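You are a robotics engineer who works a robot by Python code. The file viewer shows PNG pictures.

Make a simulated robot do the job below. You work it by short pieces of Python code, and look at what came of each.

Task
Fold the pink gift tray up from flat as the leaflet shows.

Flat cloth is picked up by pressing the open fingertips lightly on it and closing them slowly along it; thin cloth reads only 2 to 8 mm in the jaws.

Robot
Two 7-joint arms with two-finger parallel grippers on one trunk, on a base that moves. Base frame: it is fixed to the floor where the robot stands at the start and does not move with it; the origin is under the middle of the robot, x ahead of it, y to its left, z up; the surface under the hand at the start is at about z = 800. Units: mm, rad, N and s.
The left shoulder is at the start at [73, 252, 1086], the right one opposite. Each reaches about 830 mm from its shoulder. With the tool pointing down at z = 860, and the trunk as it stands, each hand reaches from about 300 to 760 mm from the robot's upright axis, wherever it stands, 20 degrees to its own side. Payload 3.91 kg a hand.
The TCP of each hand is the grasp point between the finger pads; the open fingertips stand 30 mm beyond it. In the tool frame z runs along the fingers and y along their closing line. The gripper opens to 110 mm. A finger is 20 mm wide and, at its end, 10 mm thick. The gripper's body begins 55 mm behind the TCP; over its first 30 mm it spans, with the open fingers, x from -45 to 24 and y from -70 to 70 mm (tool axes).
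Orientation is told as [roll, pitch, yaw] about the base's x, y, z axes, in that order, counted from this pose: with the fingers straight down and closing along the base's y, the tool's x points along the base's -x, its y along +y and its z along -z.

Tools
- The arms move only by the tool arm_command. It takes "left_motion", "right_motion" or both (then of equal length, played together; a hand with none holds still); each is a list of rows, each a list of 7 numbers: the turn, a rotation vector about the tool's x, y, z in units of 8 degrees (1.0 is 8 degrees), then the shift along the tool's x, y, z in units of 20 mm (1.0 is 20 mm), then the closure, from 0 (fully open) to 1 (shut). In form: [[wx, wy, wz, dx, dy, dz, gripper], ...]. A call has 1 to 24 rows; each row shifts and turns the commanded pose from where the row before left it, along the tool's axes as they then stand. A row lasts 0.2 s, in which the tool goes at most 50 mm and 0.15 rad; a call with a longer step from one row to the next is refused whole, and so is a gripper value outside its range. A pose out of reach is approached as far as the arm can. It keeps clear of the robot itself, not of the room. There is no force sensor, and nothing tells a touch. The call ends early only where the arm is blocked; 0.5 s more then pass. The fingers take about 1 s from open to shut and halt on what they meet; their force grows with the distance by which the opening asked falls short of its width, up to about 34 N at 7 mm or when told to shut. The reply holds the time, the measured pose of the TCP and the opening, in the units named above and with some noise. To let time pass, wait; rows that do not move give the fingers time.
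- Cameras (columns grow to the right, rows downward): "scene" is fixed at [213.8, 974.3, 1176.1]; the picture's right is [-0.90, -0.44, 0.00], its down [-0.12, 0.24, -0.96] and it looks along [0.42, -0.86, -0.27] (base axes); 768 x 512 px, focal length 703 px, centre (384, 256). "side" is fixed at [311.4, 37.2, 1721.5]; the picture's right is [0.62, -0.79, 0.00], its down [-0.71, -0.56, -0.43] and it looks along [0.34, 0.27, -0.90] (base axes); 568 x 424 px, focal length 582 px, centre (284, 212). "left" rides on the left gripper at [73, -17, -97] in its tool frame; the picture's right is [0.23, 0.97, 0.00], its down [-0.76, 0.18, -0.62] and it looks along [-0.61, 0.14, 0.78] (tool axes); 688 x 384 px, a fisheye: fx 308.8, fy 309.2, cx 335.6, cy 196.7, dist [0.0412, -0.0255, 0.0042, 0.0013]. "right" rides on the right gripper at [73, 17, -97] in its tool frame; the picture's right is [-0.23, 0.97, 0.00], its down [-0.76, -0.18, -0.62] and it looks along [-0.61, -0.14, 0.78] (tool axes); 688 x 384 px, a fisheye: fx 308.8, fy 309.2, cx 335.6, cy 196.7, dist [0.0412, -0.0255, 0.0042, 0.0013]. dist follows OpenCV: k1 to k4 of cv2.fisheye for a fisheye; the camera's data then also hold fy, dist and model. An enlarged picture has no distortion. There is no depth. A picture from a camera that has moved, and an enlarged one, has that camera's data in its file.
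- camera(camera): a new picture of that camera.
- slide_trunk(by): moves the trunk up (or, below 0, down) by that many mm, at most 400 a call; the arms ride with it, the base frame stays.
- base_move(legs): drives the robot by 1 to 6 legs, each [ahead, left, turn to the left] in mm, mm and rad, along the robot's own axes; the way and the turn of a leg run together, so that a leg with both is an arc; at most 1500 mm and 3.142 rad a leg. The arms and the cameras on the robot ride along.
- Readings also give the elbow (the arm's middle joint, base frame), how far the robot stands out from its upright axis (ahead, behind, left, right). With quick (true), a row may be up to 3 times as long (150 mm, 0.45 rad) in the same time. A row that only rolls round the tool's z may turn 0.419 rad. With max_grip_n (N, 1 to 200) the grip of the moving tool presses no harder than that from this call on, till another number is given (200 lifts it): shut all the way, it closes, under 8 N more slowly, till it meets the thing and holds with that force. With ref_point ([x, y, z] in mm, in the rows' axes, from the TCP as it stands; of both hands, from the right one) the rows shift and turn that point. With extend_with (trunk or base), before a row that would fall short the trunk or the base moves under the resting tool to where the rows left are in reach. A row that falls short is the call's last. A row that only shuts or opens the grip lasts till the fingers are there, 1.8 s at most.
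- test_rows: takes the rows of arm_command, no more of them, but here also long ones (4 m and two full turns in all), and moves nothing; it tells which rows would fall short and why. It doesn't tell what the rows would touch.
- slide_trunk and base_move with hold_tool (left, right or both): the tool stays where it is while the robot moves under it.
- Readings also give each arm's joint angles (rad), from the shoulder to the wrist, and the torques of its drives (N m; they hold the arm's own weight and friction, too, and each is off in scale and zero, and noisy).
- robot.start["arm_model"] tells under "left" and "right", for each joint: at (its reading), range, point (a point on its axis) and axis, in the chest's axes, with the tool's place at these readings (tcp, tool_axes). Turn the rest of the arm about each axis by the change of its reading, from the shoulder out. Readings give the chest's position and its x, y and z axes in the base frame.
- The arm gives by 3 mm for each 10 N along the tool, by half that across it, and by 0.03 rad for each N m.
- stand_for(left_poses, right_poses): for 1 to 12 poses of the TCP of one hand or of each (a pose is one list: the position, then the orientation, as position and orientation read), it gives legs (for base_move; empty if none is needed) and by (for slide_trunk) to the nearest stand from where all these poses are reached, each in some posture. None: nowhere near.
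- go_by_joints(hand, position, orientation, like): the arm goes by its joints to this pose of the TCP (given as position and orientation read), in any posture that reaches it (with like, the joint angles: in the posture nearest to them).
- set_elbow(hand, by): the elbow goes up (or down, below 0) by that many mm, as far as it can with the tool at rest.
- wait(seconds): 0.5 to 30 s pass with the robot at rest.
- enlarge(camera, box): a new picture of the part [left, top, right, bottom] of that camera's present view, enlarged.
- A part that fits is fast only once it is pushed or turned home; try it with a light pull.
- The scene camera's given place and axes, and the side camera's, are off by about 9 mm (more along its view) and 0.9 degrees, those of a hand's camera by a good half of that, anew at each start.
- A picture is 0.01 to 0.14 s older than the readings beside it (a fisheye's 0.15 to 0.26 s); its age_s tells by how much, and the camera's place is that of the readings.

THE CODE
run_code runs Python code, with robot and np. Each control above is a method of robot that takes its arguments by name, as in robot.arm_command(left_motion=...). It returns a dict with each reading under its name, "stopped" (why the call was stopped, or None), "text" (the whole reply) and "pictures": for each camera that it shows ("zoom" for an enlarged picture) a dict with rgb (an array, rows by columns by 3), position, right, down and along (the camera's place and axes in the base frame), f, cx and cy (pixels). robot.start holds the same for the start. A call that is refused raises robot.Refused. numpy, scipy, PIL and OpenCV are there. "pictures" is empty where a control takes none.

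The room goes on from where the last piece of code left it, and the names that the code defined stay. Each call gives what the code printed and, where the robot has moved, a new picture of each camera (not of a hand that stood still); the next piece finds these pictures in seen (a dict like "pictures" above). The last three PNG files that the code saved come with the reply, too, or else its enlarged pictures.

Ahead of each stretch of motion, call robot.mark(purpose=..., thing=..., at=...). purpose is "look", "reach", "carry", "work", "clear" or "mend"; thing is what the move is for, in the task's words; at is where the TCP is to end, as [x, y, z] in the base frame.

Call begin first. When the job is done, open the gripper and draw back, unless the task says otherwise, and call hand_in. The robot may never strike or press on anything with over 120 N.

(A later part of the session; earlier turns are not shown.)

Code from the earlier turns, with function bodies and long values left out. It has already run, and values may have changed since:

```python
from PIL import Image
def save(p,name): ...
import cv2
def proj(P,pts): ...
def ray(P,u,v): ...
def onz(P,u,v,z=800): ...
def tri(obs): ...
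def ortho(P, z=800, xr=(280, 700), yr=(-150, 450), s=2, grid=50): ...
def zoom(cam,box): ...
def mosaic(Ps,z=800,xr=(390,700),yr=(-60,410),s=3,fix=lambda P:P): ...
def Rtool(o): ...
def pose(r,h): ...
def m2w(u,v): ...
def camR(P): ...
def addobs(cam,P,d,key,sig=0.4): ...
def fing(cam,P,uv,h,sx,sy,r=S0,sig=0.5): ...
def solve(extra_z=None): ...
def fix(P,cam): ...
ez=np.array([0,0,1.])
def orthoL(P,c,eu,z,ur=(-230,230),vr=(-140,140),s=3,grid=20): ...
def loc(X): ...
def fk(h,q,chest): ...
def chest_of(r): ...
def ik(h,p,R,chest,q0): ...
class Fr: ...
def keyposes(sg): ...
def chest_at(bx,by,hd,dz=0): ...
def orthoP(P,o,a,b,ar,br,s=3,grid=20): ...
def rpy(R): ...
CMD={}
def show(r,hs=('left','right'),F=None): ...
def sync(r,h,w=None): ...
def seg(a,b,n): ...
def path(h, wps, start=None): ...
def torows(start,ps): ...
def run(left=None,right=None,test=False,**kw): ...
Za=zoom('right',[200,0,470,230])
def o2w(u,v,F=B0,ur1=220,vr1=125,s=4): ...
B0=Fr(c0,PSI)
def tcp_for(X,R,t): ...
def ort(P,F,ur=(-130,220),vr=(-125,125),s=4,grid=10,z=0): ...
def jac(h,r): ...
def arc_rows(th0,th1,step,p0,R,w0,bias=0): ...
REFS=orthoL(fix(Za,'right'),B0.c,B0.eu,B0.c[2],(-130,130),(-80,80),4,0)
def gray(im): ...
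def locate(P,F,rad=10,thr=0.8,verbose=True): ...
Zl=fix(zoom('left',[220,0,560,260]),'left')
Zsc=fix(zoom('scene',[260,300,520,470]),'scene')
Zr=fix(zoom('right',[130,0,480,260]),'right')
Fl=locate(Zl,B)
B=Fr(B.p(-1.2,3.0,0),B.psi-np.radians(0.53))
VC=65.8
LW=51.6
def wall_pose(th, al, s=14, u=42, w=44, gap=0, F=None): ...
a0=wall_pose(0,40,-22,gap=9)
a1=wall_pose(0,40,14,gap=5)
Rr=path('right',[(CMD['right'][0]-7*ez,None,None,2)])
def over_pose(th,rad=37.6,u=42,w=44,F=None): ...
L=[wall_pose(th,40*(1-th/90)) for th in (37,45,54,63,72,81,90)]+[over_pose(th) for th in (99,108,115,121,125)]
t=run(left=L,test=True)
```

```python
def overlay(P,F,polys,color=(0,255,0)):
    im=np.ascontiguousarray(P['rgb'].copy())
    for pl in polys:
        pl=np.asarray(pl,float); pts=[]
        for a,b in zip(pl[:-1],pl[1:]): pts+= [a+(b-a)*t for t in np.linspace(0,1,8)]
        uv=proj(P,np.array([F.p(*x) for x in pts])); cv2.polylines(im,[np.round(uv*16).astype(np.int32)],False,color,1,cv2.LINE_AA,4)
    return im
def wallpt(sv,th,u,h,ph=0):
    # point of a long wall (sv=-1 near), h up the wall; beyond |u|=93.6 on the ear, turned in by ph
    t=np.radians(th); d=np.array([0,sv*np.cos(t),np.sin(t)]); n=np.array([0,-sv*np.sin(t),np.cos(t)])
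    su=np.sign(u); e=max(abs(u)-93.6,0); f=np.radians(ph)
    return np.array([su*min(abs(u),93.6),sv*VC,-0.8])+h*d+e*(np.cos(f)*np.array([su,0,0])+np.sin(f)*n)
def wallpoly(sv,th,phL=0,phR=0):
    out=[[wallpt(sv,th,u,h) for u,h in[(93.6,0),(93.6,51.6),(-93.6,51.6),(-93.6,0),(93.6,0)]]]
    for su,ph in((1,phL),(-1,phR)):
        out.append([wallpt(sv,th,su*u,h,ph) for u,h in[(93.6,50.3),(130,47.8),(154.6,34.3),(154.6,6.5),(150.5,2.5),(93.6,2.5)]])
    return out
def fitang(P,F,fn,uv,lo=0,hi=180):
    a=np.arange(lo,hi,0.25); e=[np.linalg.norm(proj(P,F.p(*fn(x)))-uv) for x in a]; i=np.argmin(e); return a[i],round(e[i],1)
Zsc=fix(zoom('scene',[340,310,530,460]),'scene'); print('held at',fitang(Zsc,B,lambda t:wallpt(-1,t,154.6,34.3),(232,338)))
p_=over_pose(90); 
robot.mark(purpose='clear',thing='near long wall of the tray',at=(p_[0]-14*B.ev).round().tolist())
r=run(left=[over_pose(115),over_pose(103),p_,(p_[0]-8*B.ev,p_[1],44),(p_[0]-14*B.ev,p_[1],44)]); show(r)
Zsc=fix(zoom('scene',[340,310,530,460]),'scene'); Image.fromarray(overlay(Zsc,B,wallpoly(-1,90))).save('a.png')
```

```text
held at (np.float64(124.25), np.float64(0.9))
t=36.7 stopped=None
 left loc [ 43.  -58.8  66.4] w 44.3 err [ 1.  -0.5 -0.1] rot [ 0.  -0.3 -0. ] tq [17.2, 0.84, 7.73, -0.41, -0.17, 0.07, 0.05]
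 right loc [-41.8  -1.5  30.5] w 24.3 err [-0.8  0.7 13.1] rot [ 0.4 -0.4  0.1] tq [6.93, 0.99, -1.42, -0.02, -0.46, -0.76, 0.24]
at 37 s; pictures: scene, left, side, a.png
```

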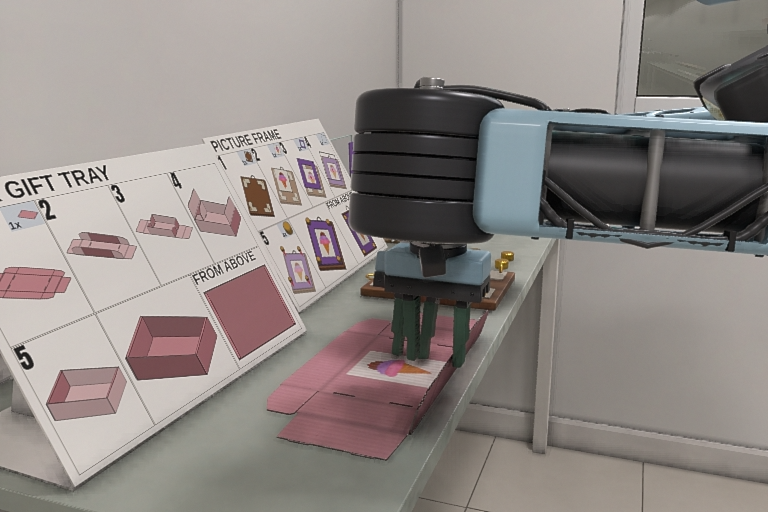

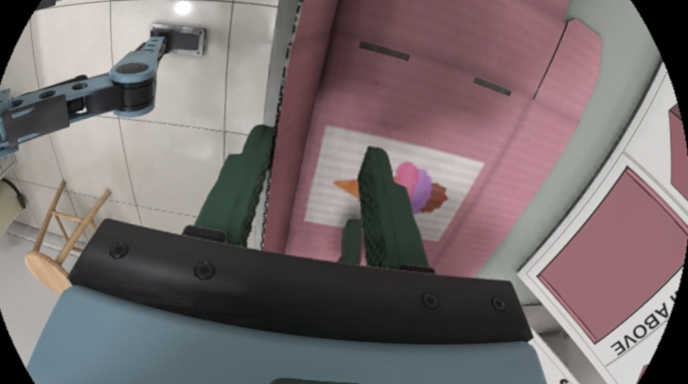

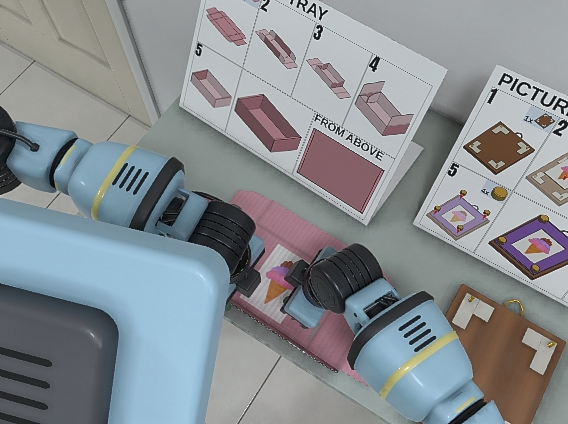

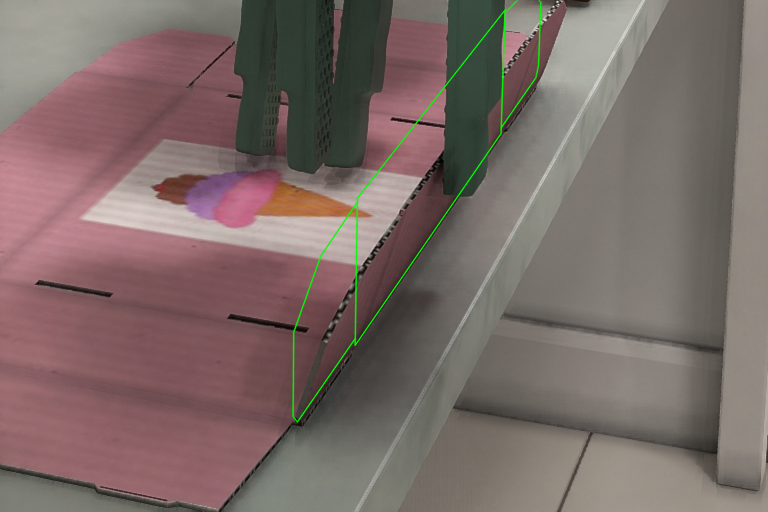

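```python
print('now',fitang(Zsc,B,lambda t:wallpt(-1,t,154.6,34.3),(326,342)))
p1=p_[0]-40*B.ev-12*ez
robot.mark(purpose='clear',thing='near long wall of the tray',at=p1.round().tolist())
r=run(left=path('left',[(p1,None,None,7)])); show(r)
Zsc=fix(zoom('scene',[340,310,530,460]),'scene'); Image.fromarray(overlay(Zsc,B,wallpoly(-1,60))).save('a.png')
```

```text
now (np.float64(72.75), np.float64(0.3))
t=38.2 stopped=None
 left loc [ 41.2 -84.1  54.1] w 44.2 err [-0.8  0.2 -0.4] rot [ 0.  -0.3 -0. ] tq [16.7, 0.68, 7.7, 0.53, -0.14, 0.09, 0.11]
 right loc [-41.8  -1.5  30.5] w 24.3 err [-0.8  0.7 13.1] rot [ 0.4 -0.4  0.1] tq [7.28, 0.3, -1.23, 0.95, -0.48, -0.83, 0.36]
at 38 s; pictures: scene, left, side, a.png
```

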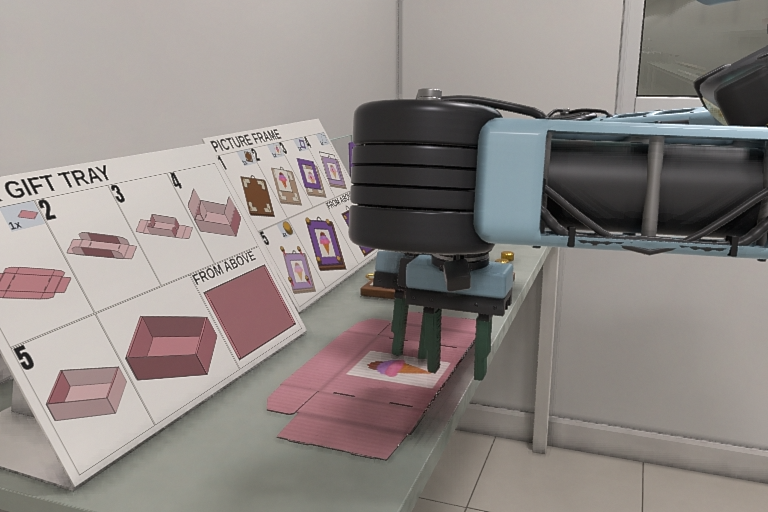

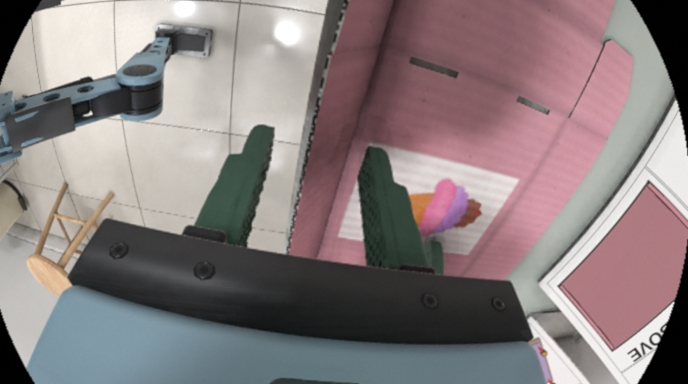

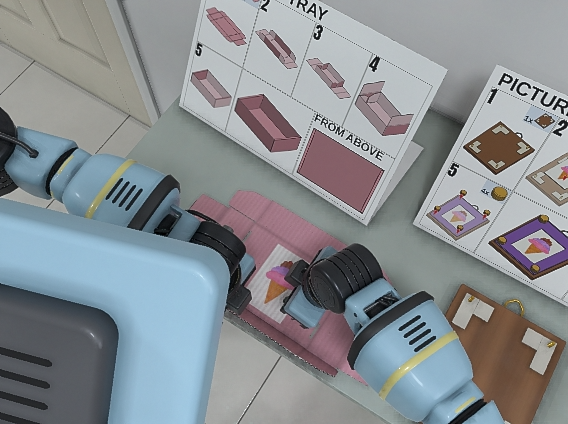

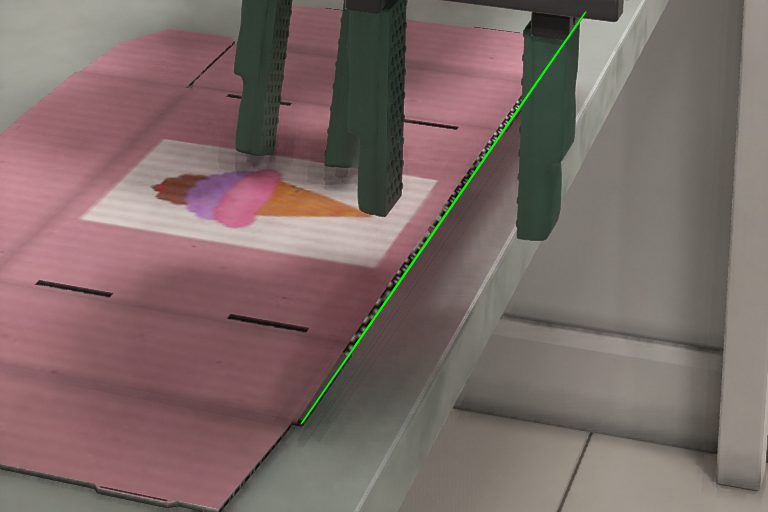

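```python
p90=over_pose(90)
L=path('left',[(p90[0]-22*B.ev-2*ez,None,None,10),(p90[0],None,None,8)])+[over_pose(th) for th in (102,114,126,137,146,153,158,160)]
Rr=path('right',[(CMD['right'][0],None,16,1),(CMD['right'][0],None,8,1),(CMD['right'][0],None,0,1)])
robot.mark(purpose='work',thing='near long wall of the tray',at=L[-1][0].round().tolist())
t=run(left=L,right=Rr,test=True)
if 'every row is in reach' in t['text']:
    r=run(left=L,right=Rr); show(r)
    Zsc=fix(zoom('scene',[340,310,530,460]),'scene'); Image.fromarray(overlay(Zsc,B,wallpoly(-1,160))).save('a.png')
```

```text
every row is in reach
t=41.4 stopped=None
 left loc [ 43.6 -10.1  47.9] w 44.8 err [ 1.6 -1.6  5.4] rot [-0.   0.3 -0.1] tq [14.68, -0.37, 4.48, -1.37, -1.25, 1.0, 0.19]
 right loc [-40.8  -2.8  31.7] w 0.1 err [ 0.2 -0.6 14.3] rot [ 0.7 -0.4  0.1] tq [6.81, 1.28, -1.51, 0.14, -0.6, -0.9, 0.39]
at 42 s; pictures: scene, right, left, side, a.png
```

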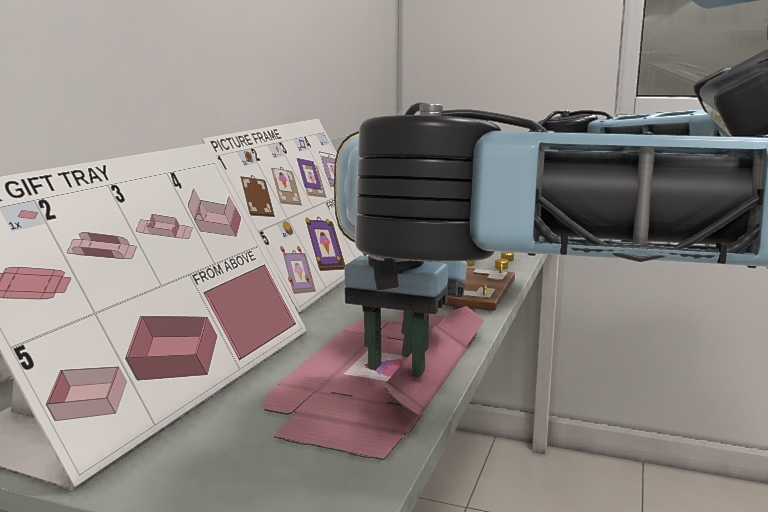

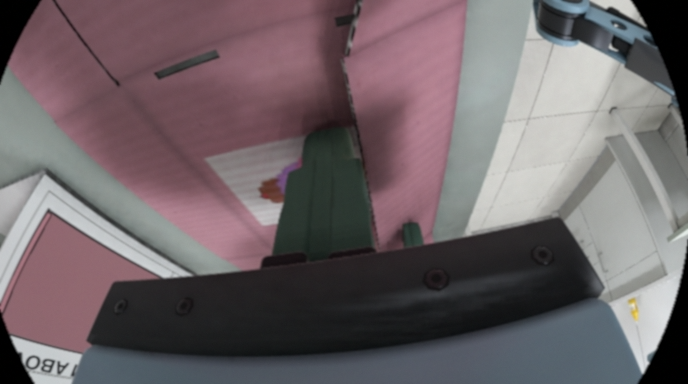

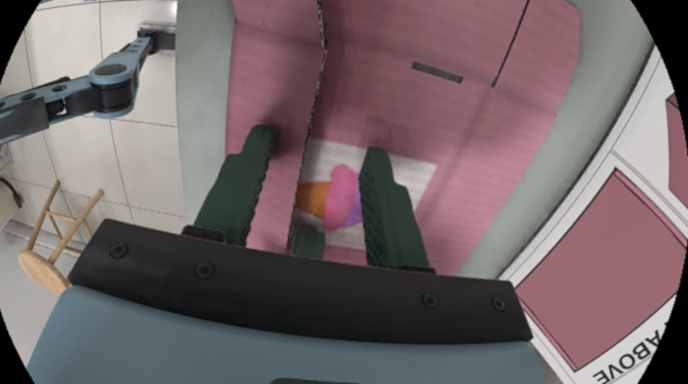

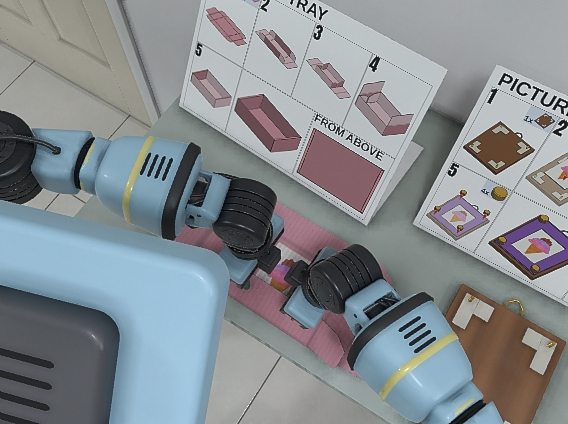

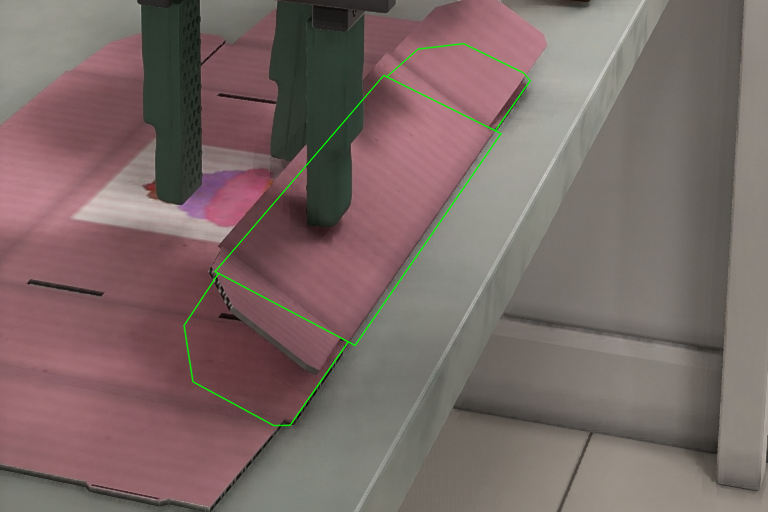

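```python
Fs=locate(Zsc,B)
print('held',fitang(Zsc,Fs or B,lambda t:wallpt(-1,t,93.6,51.6),(219,246)))
p1=p90[0]-22*B.ev
robot.mark(purpose='clear',thing='near long wall of the tray',at=p1.round().tolist())
r=run(left=[over_pose(th) for th in (150,138,124,110,96)]+[(p90[0]-6*B.ev,p90[1],44),(p90[0]-15*B.ev,p90[1],44),(p1,p90[1],44)]); show(r)
Zsc=fix(zoom('scene',[340,310,530,460]),'scene'); Fs=locate(fix(zoom('scene',[260,300,520,470]),'scene'),B); Fl=locate(fix(zoom('left',[280,0,600,260]),'left'),B)
Image.fromarray(overlay(Zsc,Fs,wallpoly(-1,80))).save('a.png')
```

```text
n 6 shift [0.1 3.3] turn deg 0.03 rms 0.26 scale 0.999
held (np.float64(148.5), np.float64(0.9))
t=44.6 stopped=None
 left loc [ 40.9 -67.9  66.4] w 43.9 err [-1.1 -1.6 -0.1] rot [ 0.1 -0.3 -0.1] tq [17.0, -0.21, 7.95, -0.38, -0.02, -0.01, 0.09]
 right loc [-40.7  -2.7  31.7] w 0.1 err [ 0.3 -0.5 14.3] rot [ 0.6 -0.2  0.1] tq [6.58, 1.46, -1.03, -0.77, -1.04, -0.78, 0.32]
n 12 shift [-0.3  3.6] turn deg 0.21 rms 0.34 scale 0.999
n 9 shift [1.5 1.6] turn deg 0.16 rms 0.91 scale 0.985
at 45 s; pictures: scene, left, side, a.png
```

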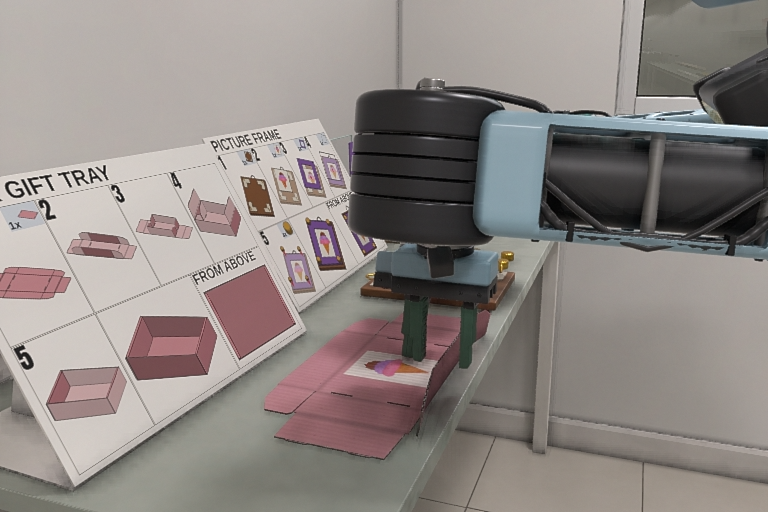

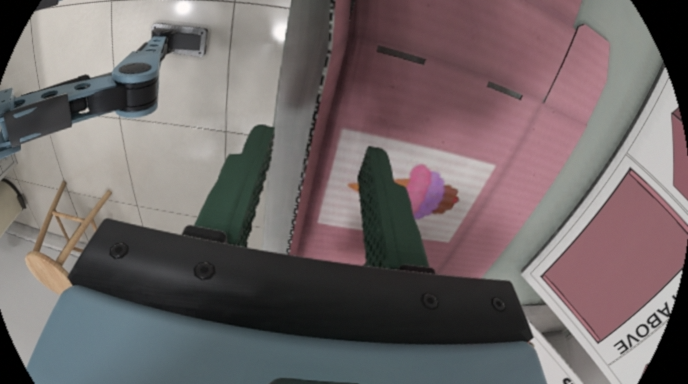

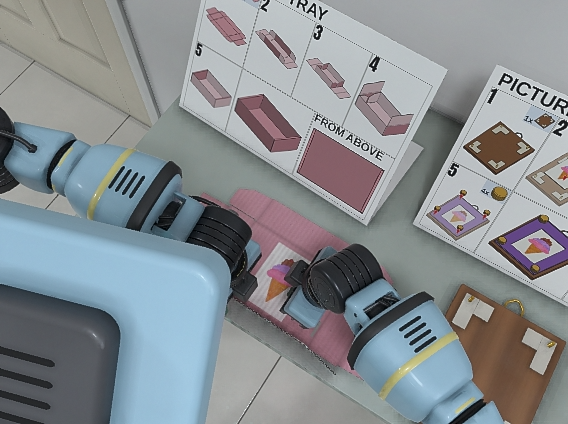

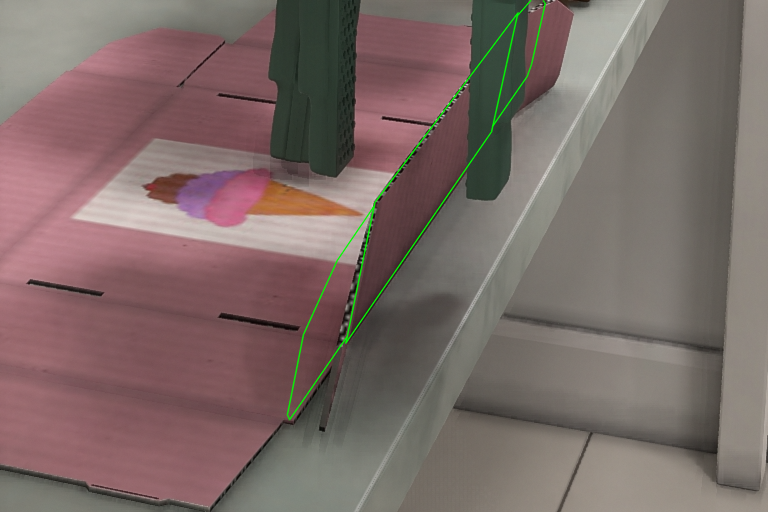

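```python
B=Fr(B.p(0.4,3.1,0),B.psi+np.radians(0.2))
print('centre in table axes',B0.l(B.c).round(1),np.degrees(B.psi-B0.psi))
OUT=np.array([(su*u,sv*v) for su in(1,-1) for sv in(1,-1) for u,v in[(202,60.5),(204.5,46),(204.5,24),(154.6,100),(130,113.5),(93.6,117.3)]])
cs=B0.l(B.c); N=26
def smooth(t): t=np.clip(t,0,1); return t*t*(3-2*t)
frames=[]
for i in range(1,N+1):
    t=i/N; a=np.interp(t,[0,0.12,0.88,1],[0,0.065,0.935,1])
    V=cs[1]+(-60-cs[1])*smooth(t/0.3)+5*smooth((t-0.7)/0.3); U=cs[0]+(62-cs[0])*smooth(t/0.3)
    frames.append(Fr(B0.p(U,V,cs[2]),B.psi+a*(B0.psi+np.pi-B.psi)))
cl=[]
for F in frames:
    X=B0.l(np.array([F.p(u,v,0) for u,v in OUT])); cl.append((round((173+0.057*X[:,0]-X[:,1]).min()),round(X[:,0].min()+197)))
print(cl)
pin=(B.p(42,-VC,45),B.R(-90),0)
L1=path('left',[(B.p(42,-VC-2,46),B.R(-90),30,7)])+[pin]*4
Rr=path('right',[(CMD['right'][0]+20*ez,None,0,7),(B.p(-70,0,110),None,10,25),(B.p(-250,-10,170),None,24,40)])
ROT=[(F.p(42,-VC,45.5),F.R(-90),0) for F in frames]
run(left=L1,right=Rr,test=True)
q=np.array(r['left_joint angles'])
for x in ROT[::5]+[ROT[-1]]:
    q,e,mg=ik('left',x[0],x[1],chest_of(r),q); print(q.round(2),round(e,2))
t=robot.test_rows(left_motion=torows(CMD['left'],[pin]+ROT[1::2])); print(t['text'])
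```

```text
centre in table axes [55.1  6.1  0.5] -0.8299999999999993
[(46, 46), (46, 45), (51, 45), (52, 45), (54, 49), (54, 57), (49, 68), (38, 82), (30, 92), (26, 102), (26, 114), (28, 128), (30, 141), (26, 129), (25, 115), (29, 103), (36, 93), (47, 84), (61, 69), (70, 58), (79, 51), (90, 48), (102, 49), (108, 50), (113, 52), (109, 54)]
every row is in reach
[ 2.1   0.33 -1.7   1.78  1.53 -1.44 -0.06] 0.0
[ 2.1   0.24 -1.71  1.93  1.51 -1.44  0.71] 0.0
[ 2.09  0.1  -1.7   1.76  1.53 -1.45  1.38] 0.0
[ 2.07  0.01 -1.67  1.52  1.54 -1.46  1.92] 0.0
[ 2.05  0.   -1.65  1.33  1.54 -1.48  2.43] 0.0
[ 2.04  0.04 -1.63  1.27  1.53 -1.49  2.8 ] 0.01
[ 2.04  0.04 -1.63  1.27  1.53 -1.49  2.8 ] 0.01
left hand would fall short: row 9, 10, 11, 12, 13, 14 (row 9: the arm would meet the other arm; short by 3.0 mm and 0.035 rad; the last pose is in reach with the trunk moved by -100.0 mm; with extend_with the robot looks for a place from which the rows are in reach)
at 45 s; pictures: scene, side
```

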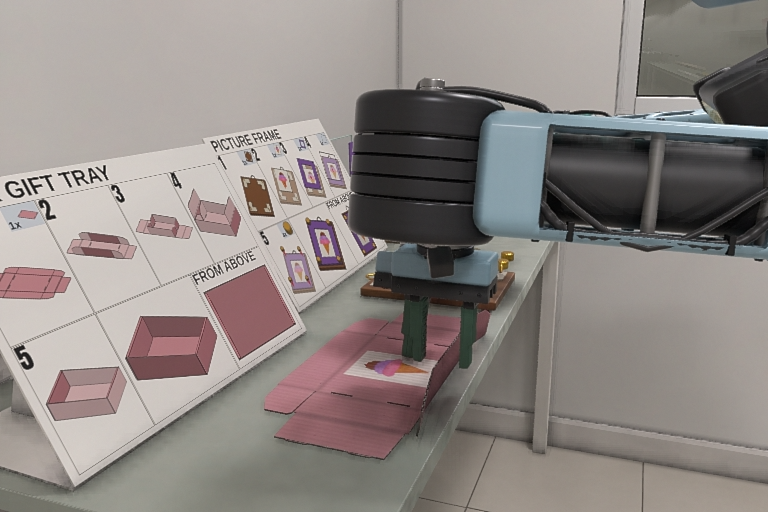

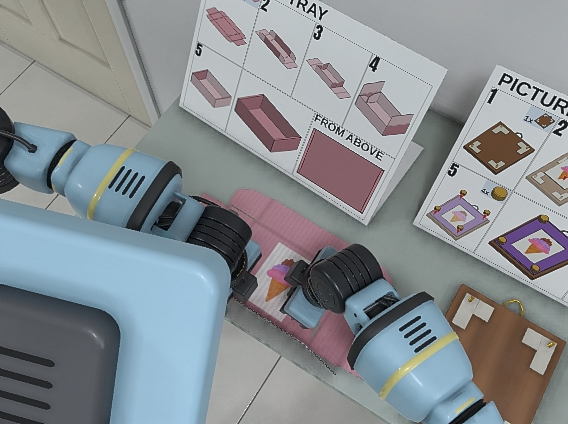

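```python
robot.mark(purpose='reach',thing='standing long wall of the tray',at=pin[0].round().tolist())
r=run(left=L1,right=Rr,max_grip_n=20); show(r)
N=24; frames=[]
for i in range(1,N+1):
    t=i/N; a=np.interp(t,[0,0.1,0.9,1],[0,0.06,0.94,1])
    V=cs[1]+(-58-cs[1])*smooth(t/0.3)+3*smooth((t-0.7)/0.3); U=cs[0]+(62-cs[0])*smooth(t/0.3)
    frames.append(Fr(B0.p(U,V,cs[2]),B.psi+a*(B0.psi+np.pi-B.psi)))
ROT=[(F.p(42,-VC,45.5),F.R(-90),0) for F in frames]
run(left=ROT,test=True)
Zsc=fix(zoom('scene',[260,280,520,470]),'scene'); Fs=locate(Zsc,B); Image.fromarray(overlay(Zsc,B,wallpoly(-1,90))).save('a.png')
```

```text
t=47.6 stopped=None
 left loc [ 41.  -64.4  44.4] w 1.2 err [-1.   1.4 -0.6] rot [-0.1 -0.   0.2] tq [16.89, 0.76, 7.38, 0.17, -0.19, 0.11, 0.04]
 right loc [-249.5   -9.6  171.3] w 24.2 err [0.5 0.4 1.3] rot [0.1 0.  0.1] tq [14.55, 0.17, 7.97, -0.51, 0.09, 0.01, 0.4]
every row is in reach
n 11 shift [-0.6  0.4] turn deg 0.13 rms 0.23 scale 0.998
at 48 s; pictures: scene, right, left, side, a.png
```

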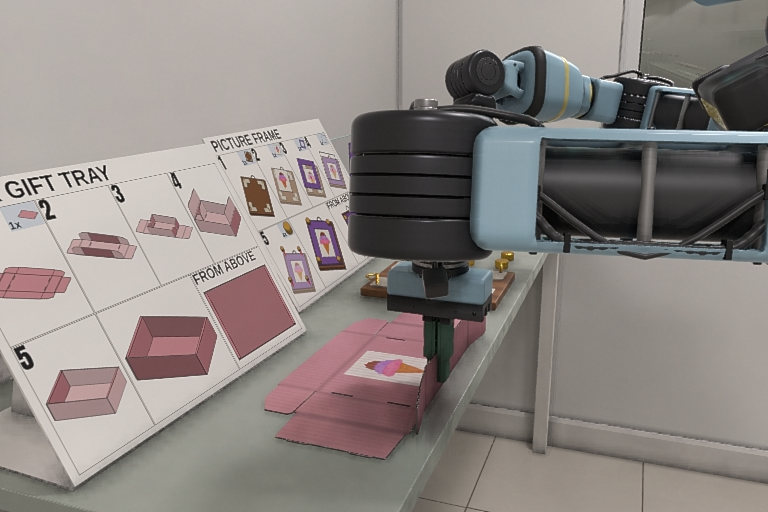

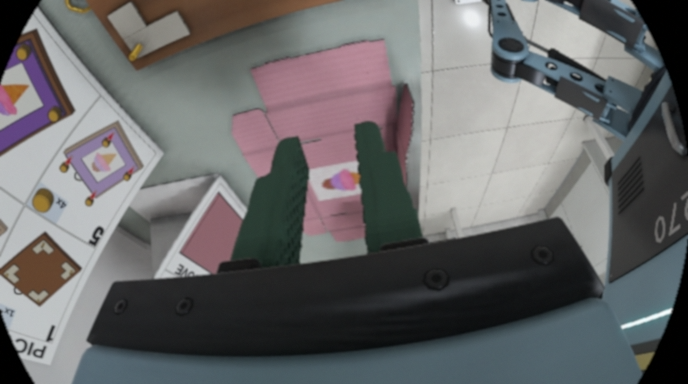

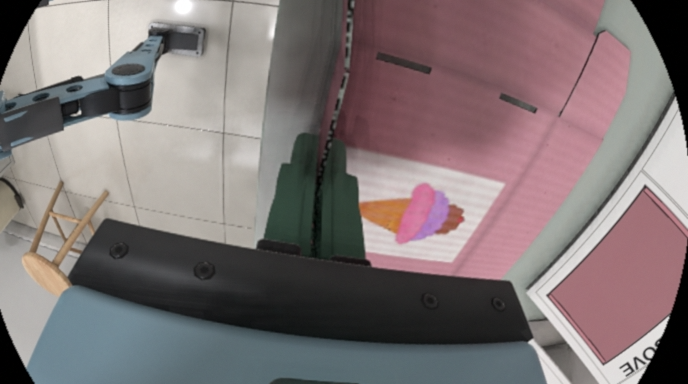

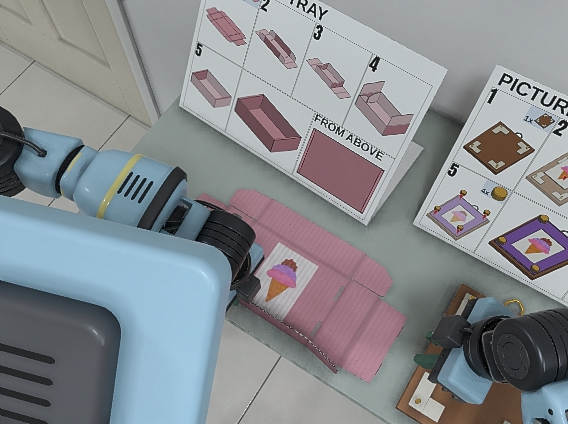

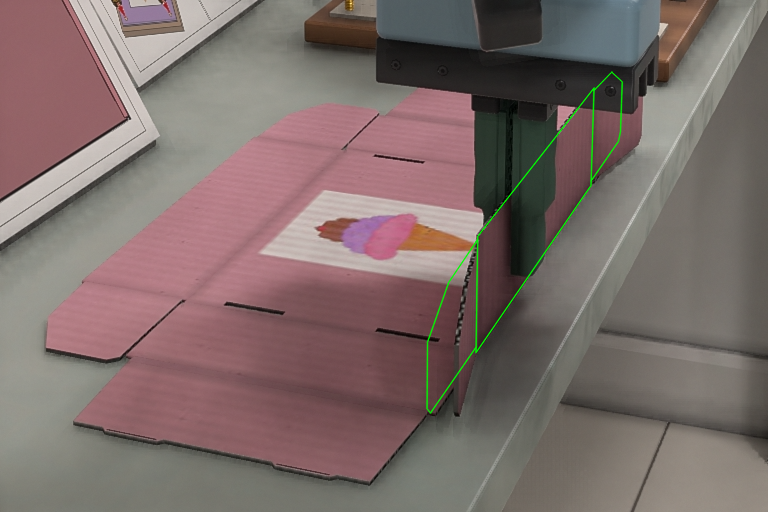

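```python
robot.mark(purpose='carry',thing='pink gift tray',at=ROT[-1][0].round().tolist())
r=run(left=ROT)
B=Fr(frames[-1].c,frames[-1].psi-np.pi); show(r)
REFS=np.ascontiguousarray(REFS[::-1,::-1])
Zsc=fix(zoom('scene',[280,280,560,490]),'scene'); Fs=locate(Zsc,B); Image.fromarray(overlay(Zsc,B,wallpoly(1,90)+wallpoly(-1,0))).save('a.png')
```

```text
t=52.8 stopped=None
 left loc [-42.   66.5  45.2] w 1.2 err [ 0.   0.7 -0.3] rot [0.1 0.  0.2] tq [18.68, 0.76, 6.13, -0.14, -0.28, 0.03, 0.12]
 right loc [-256.1   47.9  171.4] w 24.2 err [0.6 0.4 1.4] rot [-0.1 -0.1 -0. ] tq [14.85, 0.5, 7.83, -1.12, 0.09, 0.19, 0.3]
n 16 shift [-2.4 -0.7] turn deg -0.52 rms 0.37 scale 0.999
at 53 s; pictures: scene, left, side, a.png
```

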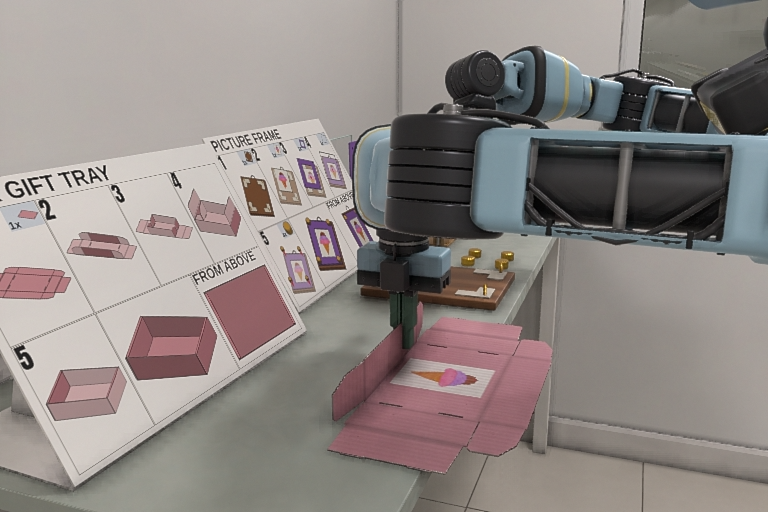

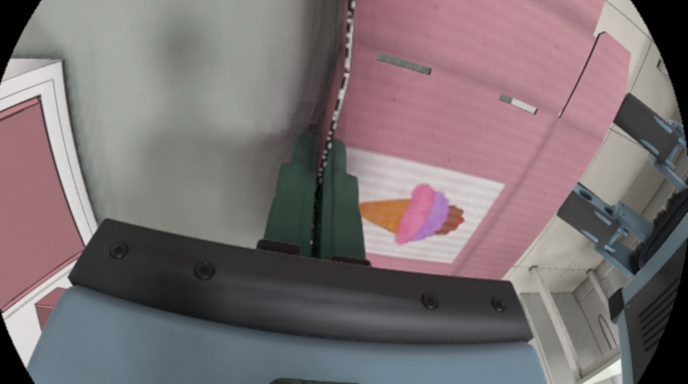

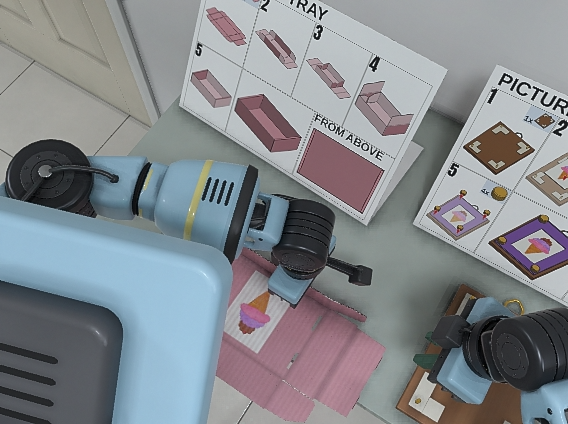

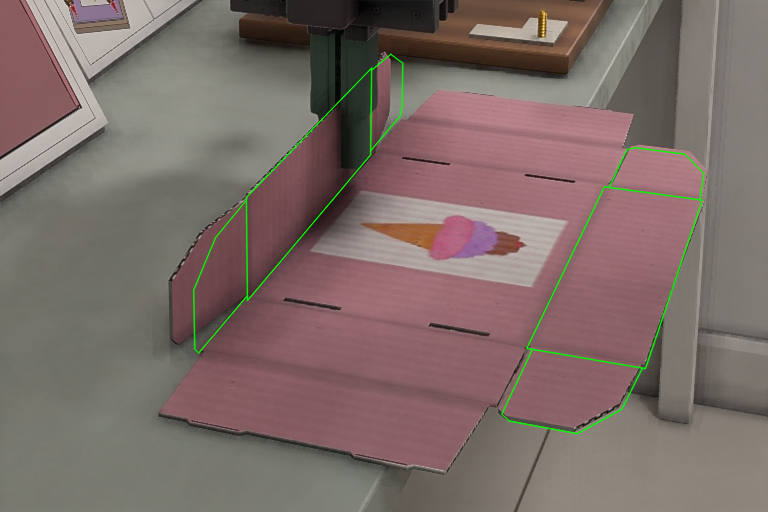

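```python
B=Fr(B.p(-1.6,-0.9,0),B.psi-np.radians(0.52))
AL=36
a0=wall_pose(0,AL,-24,gap=10); a1=wall_pose(0,AL,14,gap=5)
pl=CMD['left'][0]
L=[(pl,CMD['left'][1],15),(pl+2*ez,CMD['left'][1],34)]
L+=path('left',[(pl+20*ez,None,44,10),(B.p(-36,60,98),B.R(82),44,17),(B.p(55,-45,125),B.R(0,0,-8),44,30),(a0[0]+12*ez,a0[1],44,30)],start=L[-1])
RH=B.R(90,-20); pH=tcp_for(B.p(-42,10,0),RH,(9.5,0,29.5))
Rr=[CMD['right']]*15+path('right',[(pH+100*ez-25*B.eu,RH,24,24),(pH+40*ez,RH,24,20)])
print(len(L),len(Rr))
# test with thinned rows
t=robot.test_rows(left_motion=torows(CMD['left'],(L[1::2]+[L[-1],a1])[:24]),right_motion=torows(CMD['right'],((Rr+[Rr[-1]]*40)[1::2])[:len(L[1::2])+2])); print(t['text'])
print([B.l(x[0]).round().tolist() for x in L])
```

```text
29 28
every row is in reach
[[-40.0, 67.0, 46.0], [-40.0, 67.0, 48.0], [-40.0, 67.0, 56.0], [-40.0, 67.0, 66.0], [-38.0, 64.0, 82.0], [-36.0, 60.0, 98.0], [-28.0, 50.0, 100.0], [-19.0, 41.0, 103.0], [-11.0, 31.0, 105.0], [-3.0, 22.0, 108.0], [5.0, 12.0, 110.0], [14.0, 3.0, 113.0], [22.0, -7.0, 115.0], [30.0, -16.0, 118.0], [38.0, -26.0, 120.0], [47.0, -35.0, 123.0], [55.0, -45.0, 125.0], [54.0, -53.0, 120.0], [53.0, -61.0, 114.0], [52.0, -69.0, 109.0], [51.0, -76.0, 104.0], [50.0, -84.0, 98.0], [48.0, -92.0, 93.0], [47.0, -100.0, 88.0], [46.0, -108.0, 83.0], [45.0, -116.0, 77.0], [44.0, -123.0, 72.0], [43.0, -131.0, 67.0], [42.0, -139.0, 61.0]]
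at 53 s; pictures: scene, side
```

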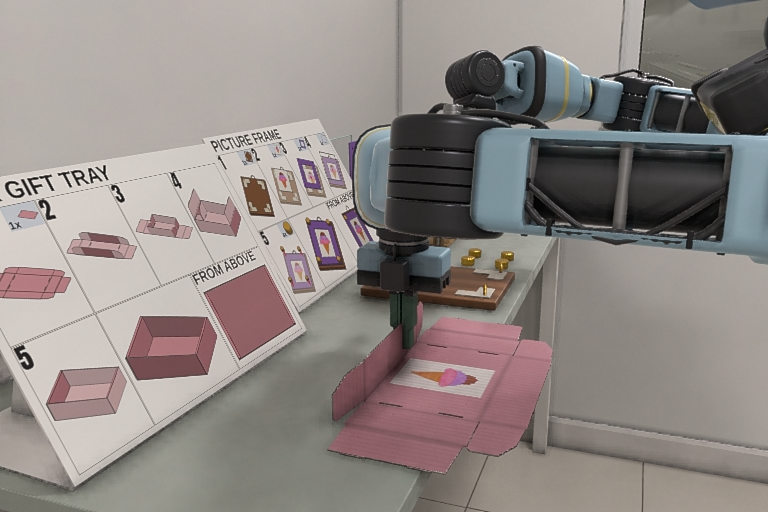

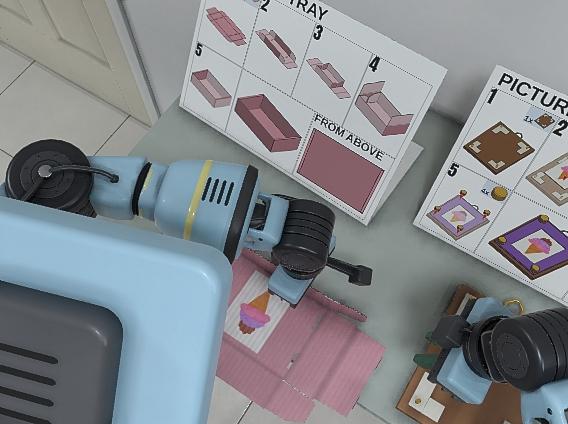

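```python
robot.mark(purpose='clear',thing='standing long wall of the tray',at=L[4][0].round().tolist())
r=run(left=L[:5])
robot.mark(purpose='reach',thing='second long wall of the tray',at=a1[0].round().tolist())
r=run(left=L[5:],right=Rr[5:]); show(r)
Zsc=fix(zoom('scene',[280,280,560,490]),'scene'); Fs=locate(Zsc,B); Image.fromarray(overlay(Zsc,B,wallpoly(1,80,-13,-13)+wallpoly(-1,0))).save('a.png')
Fl=locate(fix(zoom('left',[280,0,560,260]),'left'),B); Frr=locate(fix(zoom('right',[170,0,500,260]),'right'),B)
```

```text
t=60.3 stopped=None
 left loc [  42.3 -139.3   60.8] w 43.4 err [ 0.3 -0.1 -0.5] rot [ 0.  -0.2  0.3] tq [13.0, 0.96, 5.23, 0.87, -0.37, -0.5, 0.13]
 right loc [-44.2   8.7  71.5] w 24.2 err [-1.  -1.3  0.6] rot [-0.2 -0.1 -0.1] tq [15.37, 2.0, 8.41, -0.04, 0.03, 0.2, 0.4]
n 16 shift [-0.9  0.1] turn deg 0.63 rms 0.32 scale 0.999
n 6 shift [ 0.9 -5. ] turn deg 0.63 rms 1.35 scale 0.975
n 9 shift [-0.6  0.9] turn deg 0.59 rms 0.62 scale 0.991
at 60 s; pictures: scene, right, left, side, a.png
```

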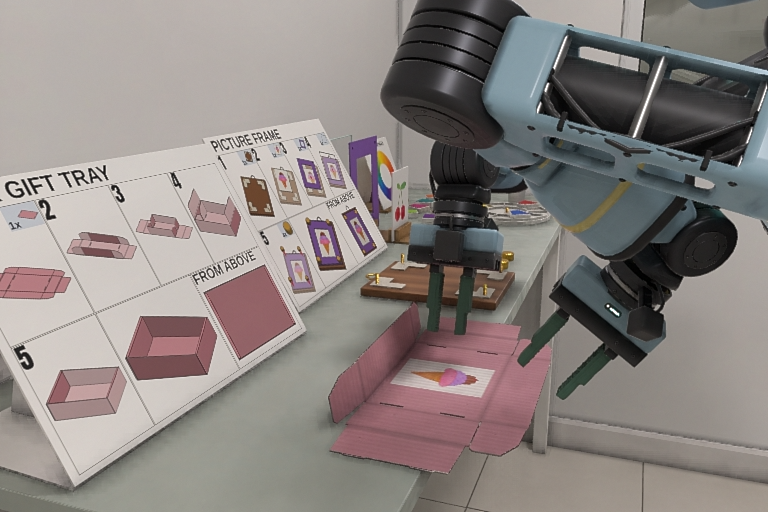

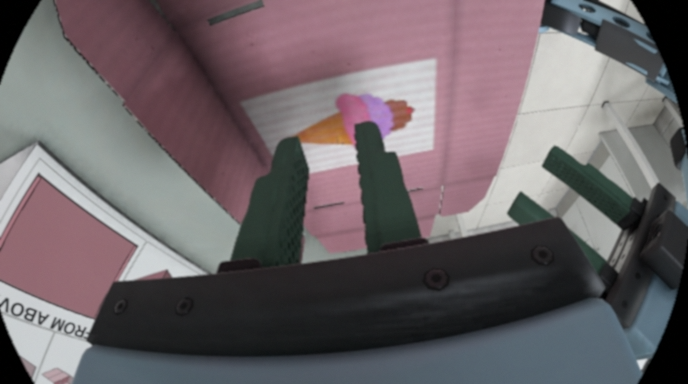

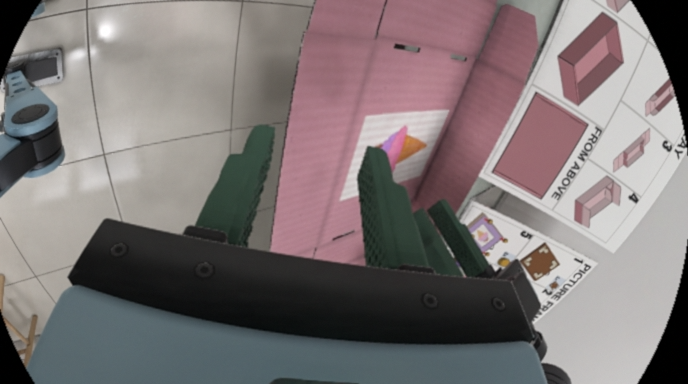

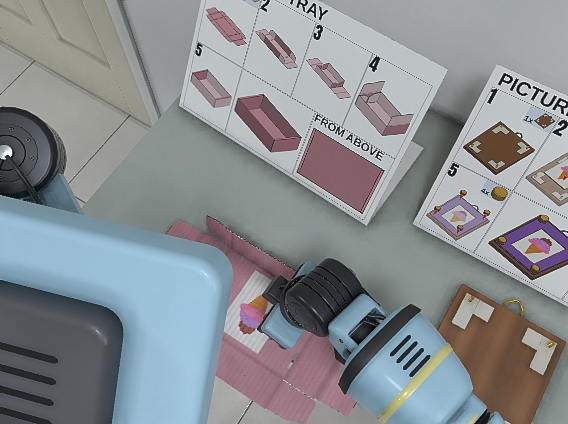

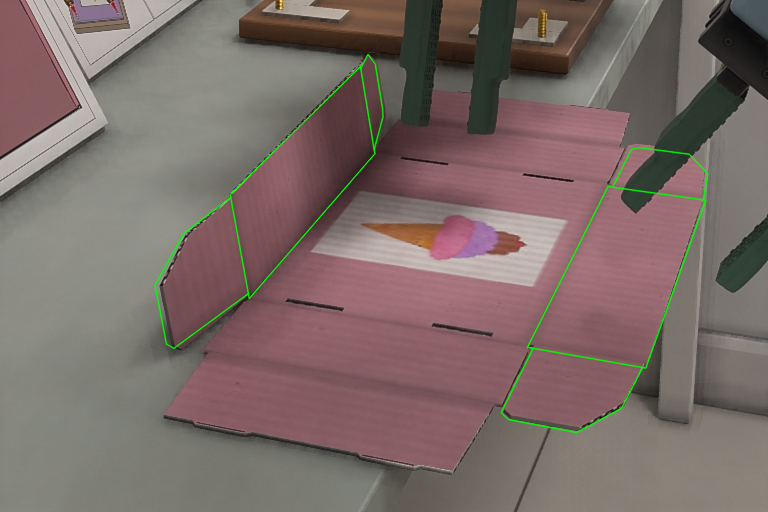

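```python
B=Fr(B.p(-0.6,0.3,0),B.psi+np.radians(0.61))
RH=B.R(90,-20); pH=tcp_for(B.p(-42,10,0),RH,(9.5,0,29.5))
Rr=path('right',[(pH+5*ez,RH,24,12),(pH-13*ez,RH,24,4)])
a1=wall_pose(0,AL,14,gap=5)
L=path('left',[(*a1,7)])
r=run(left=L,right=Rr,max_grip_n=200); show(r)
L=[wall_pose(th,AL*(1-max(th,0)/90)) for th in (-2,4,11,19,28,37,46,55,64,73,82,90)]+[over_pose(th) for th in (100,111,122,132,141,148,154,158)]
robot.mark(purpose='work',thing='second long wall of the tray',at=L[-1][0].round().tolist())
t=run(left=L,test=True)
if 'every row is in reach' in t['text']:
    r=run(left=L); show(r)
    Zsc=fix(zoom('scene',[280,280,560,490]),'scene'); Fs=locate(Zsc,B); Image.fromarray(overlay(Zsc,Fs or B,wallpoly(-1,148,-25,-25))).save('a.png')
```

```text
t=62.8 stopped=None
 left loc [  40.8 -113.4   22. ] w 43.4 err [-1.2 -0.6  0.5] rot [-0.  -0.2  0.1] tq [13.92, 1.71, 5.36, 0.84, -0.36, -0.34, 0.04]
 right loc [-43.9  10.5  30.4] w 24.2 err [-0.8  0.5 12.5] rot [ 0.4 -0.4 -0.3] tq [6.0, 0.71, -0.95, -0.23, -0.56, -0.85, 0.23]
every row is in reach
t=67.1 stopped=None
 left loc [ 41. -11.  49.] w 44.2 err [-1.  -2.1  5.3] rot [ 0.2  0.5 -0.2] tq [14.23, 0.85, 4.08, -2.26, -1.26, 0.55, 0.05]
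 right loc [-43.8  10.5  30.4] w 24.2 err [-0.7  0.5 12.5] rot [ 0.5 -0.4 -0.3] tq [7.08, 0.96, -1.04, 0.59, -0.32, -0.92, 0.27]
n 6 shift [0.1 0.2] turn deg -0.06 rms 0.22 scale 0.999
at 68 s; pictures: scene, right, left, side, a.png
```

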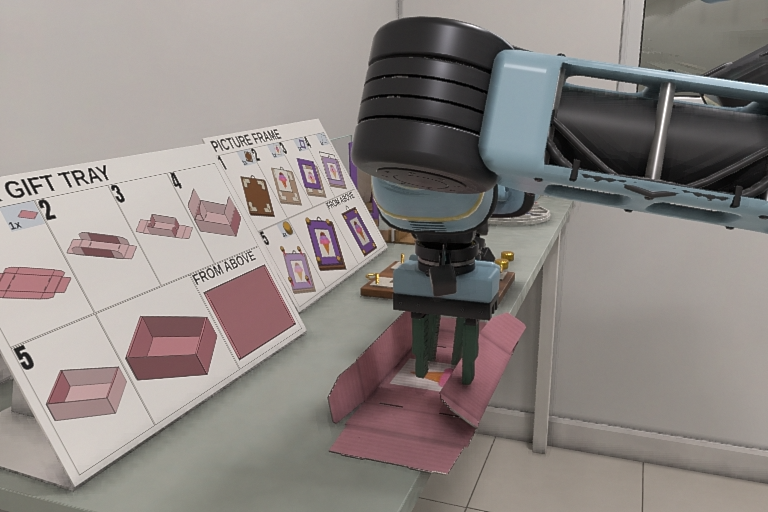

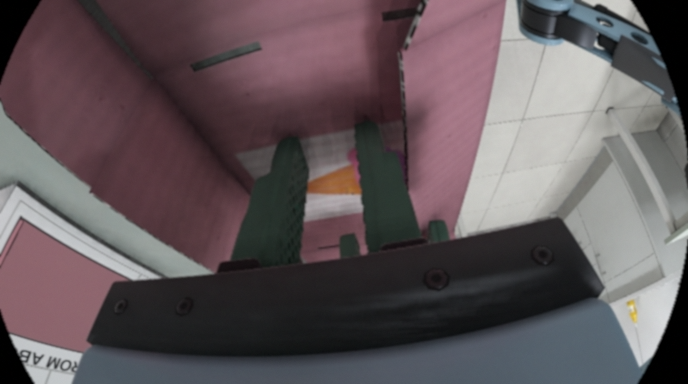

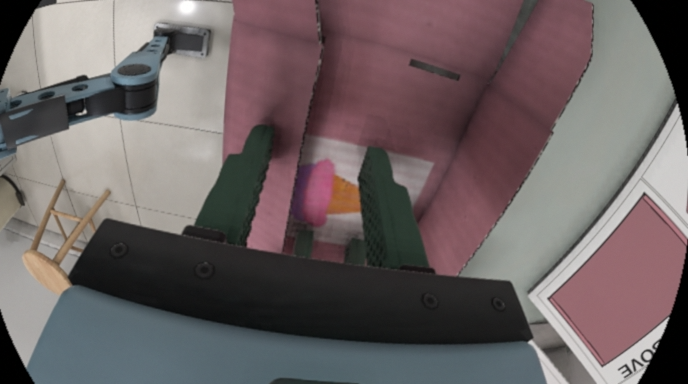

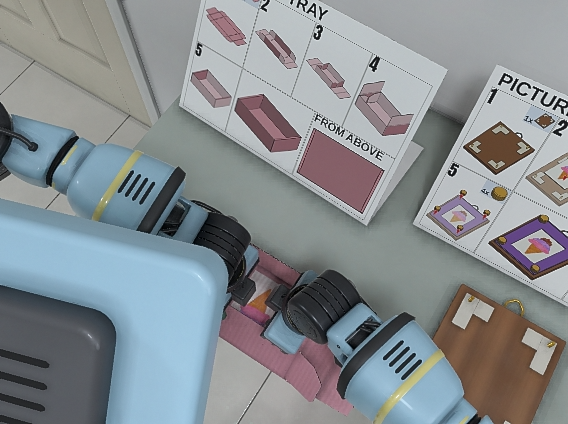

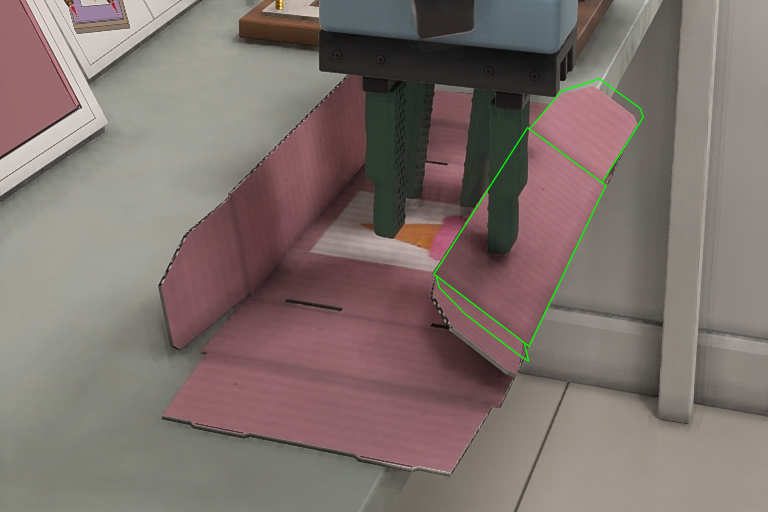

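```python
UE=93.6
def ear_pose(su,sv,ph,rho=None,zt_=20,gap=0,wo=None,F=None):
    # hand on side su folds the ear of wall sv; the finger that ends up inside pushes
    F=F or B; R=F.R(-90*su); f=np.radians(ph)
    d=np.array([np.cos(f),np.sin(f)]); m=np.array([-np.sin(f),np.cos(f)])   # (outward along u, inward along v)
    if ph<=90:
        c=(rho or 48)*d-(0.8+gap)*m; padv=c[1]-9.5
    else:
        c=(rho or np.interp(ph,[90,125,160],[38.5,43,45]))*d-(0.8+gap)*m; padv=c[1]
    ov=min(padv-30,-13) if ph<=95 else np.interp(ph,[95,125,150],[-13,-7,-1.8])
    if wo is not None: ov=padv-wo
    w=padv-ov-0.6
    return (F.p(su*(UE+c[0]+10),sv*(VC-(padv+ov)/2),zt_+30),R,w)
p90=over_pose(90)
e0=ear_pose(1,-1,-32,wo=30)
L=[over_pose(th) for th in (149,137,123,109,95)]+[(p90[0]-8*B.ev+2*ez,p90[1],44)]
L+=path('left',[(B.p(85,-62,70),None,44,25),(B.p(150,-70,78),None,40,30),(B.p(168,-98,75),None,34,20),(e0[0]+8*B.eu+14*ez,None,e0[2],20),(*e0,9)],start=L[-1])
print([B.l(x[0]).round().tolist()+[round(x[2])] for x in L])
print([B.l(x[0]).round().tolist()+[round(x[2])] for x in [ear_pose(1,-1,p) for p in range(-20,165,12)]])
t=run(left=L,test=True)
if 'every row is in reach' in t['text']:
    robot.mark(purpose='reach',thing='near left ear of the tray',at=e0[0].round().tolist())
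    r=run(left=L); show(r)
    Zsc=fix(zoom('scene',[280,280,560,490]),'scene'); Fs=locate(Zsc,B); Image.fromarray(overlay(Zsc,Fs or B,wallpoly(-1,80,-10,-10))).save('a.png')
```

```text
[[42.0, -12.0, 49.0, 44], [42.0, -17.0, 55.0, 44], [42.0, -24.0, 61.0, 44], [42.0, -32.0, 65.0, 44], [42.0, -41.0, 66.0, 44], [42.0, -52.0, 68.0, 44], [63.0, -57.0, 69.0, 44], [85.0, -62.0, 70.0, 44], [107.0, -65.0, 73.0, 43], [128.0, -67.0, 75.0, 41], [150.0, -70.0, 78.0, 40], [159.0, -84.0, 76.0, 37], [168.0, -98.0, 75.0, 34], [160.0, -107.0, 70.0, 32], [152.0, -116.0, 64.0, 29], [148.0, -116.0, 57.0, 29], [144.0, -116.0, 50.0, 29]]
[[148.0, -107.0, 50.0, 29], [151.0, -98.0, 50.0, 29], [152.0, -88.0, 50.0, 29], [150.0, -78.0, 50.0, 29], [146.0, -68.0, 50.0, 29], [141.0, -62.0, 50.0, 33], [134.0, -58.0, 50.0, 40], [125.0, -56.0, 50.0, 46], [116.0, -54.0, 50.0, 49], [106.0, -53.0, 50.0, 51], [97.0, -52.0, 50.0, 51], [89.0, -51.0, 50.0, 48], [80.0, -51.0, 50.0, 43], [73.0, -53.0, 50.0, 35], [66.0, -55.0, 50.0, 26], [62.0, -59.0, 50.0, 17]]
every row is in reach
t=72.0 stopped=None
 left loc [ 142.9 -117.7   50.1] w 29.0 err [-0.9 -1.2  0.1] rot [ 0.2 -0.2  0.2] tq [13.61, -0.17, 6.05, 0.24, -0.15, 0.1, 0.05]
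 right loc [-43.8  10.6  30.4] w 24.2 err [-0.7  0.6 12.5] rot [ 0.5 -0.4 -0.3] tq [6.68, 1.34, -0.45, -0.64, -0.31, -0.87, 0.24]
n 12 shift [0.1 0.3] turn deg -0.01 rms 0.31 scale 0.999
at 72 s; pictures: scene, left, side, a.png
```

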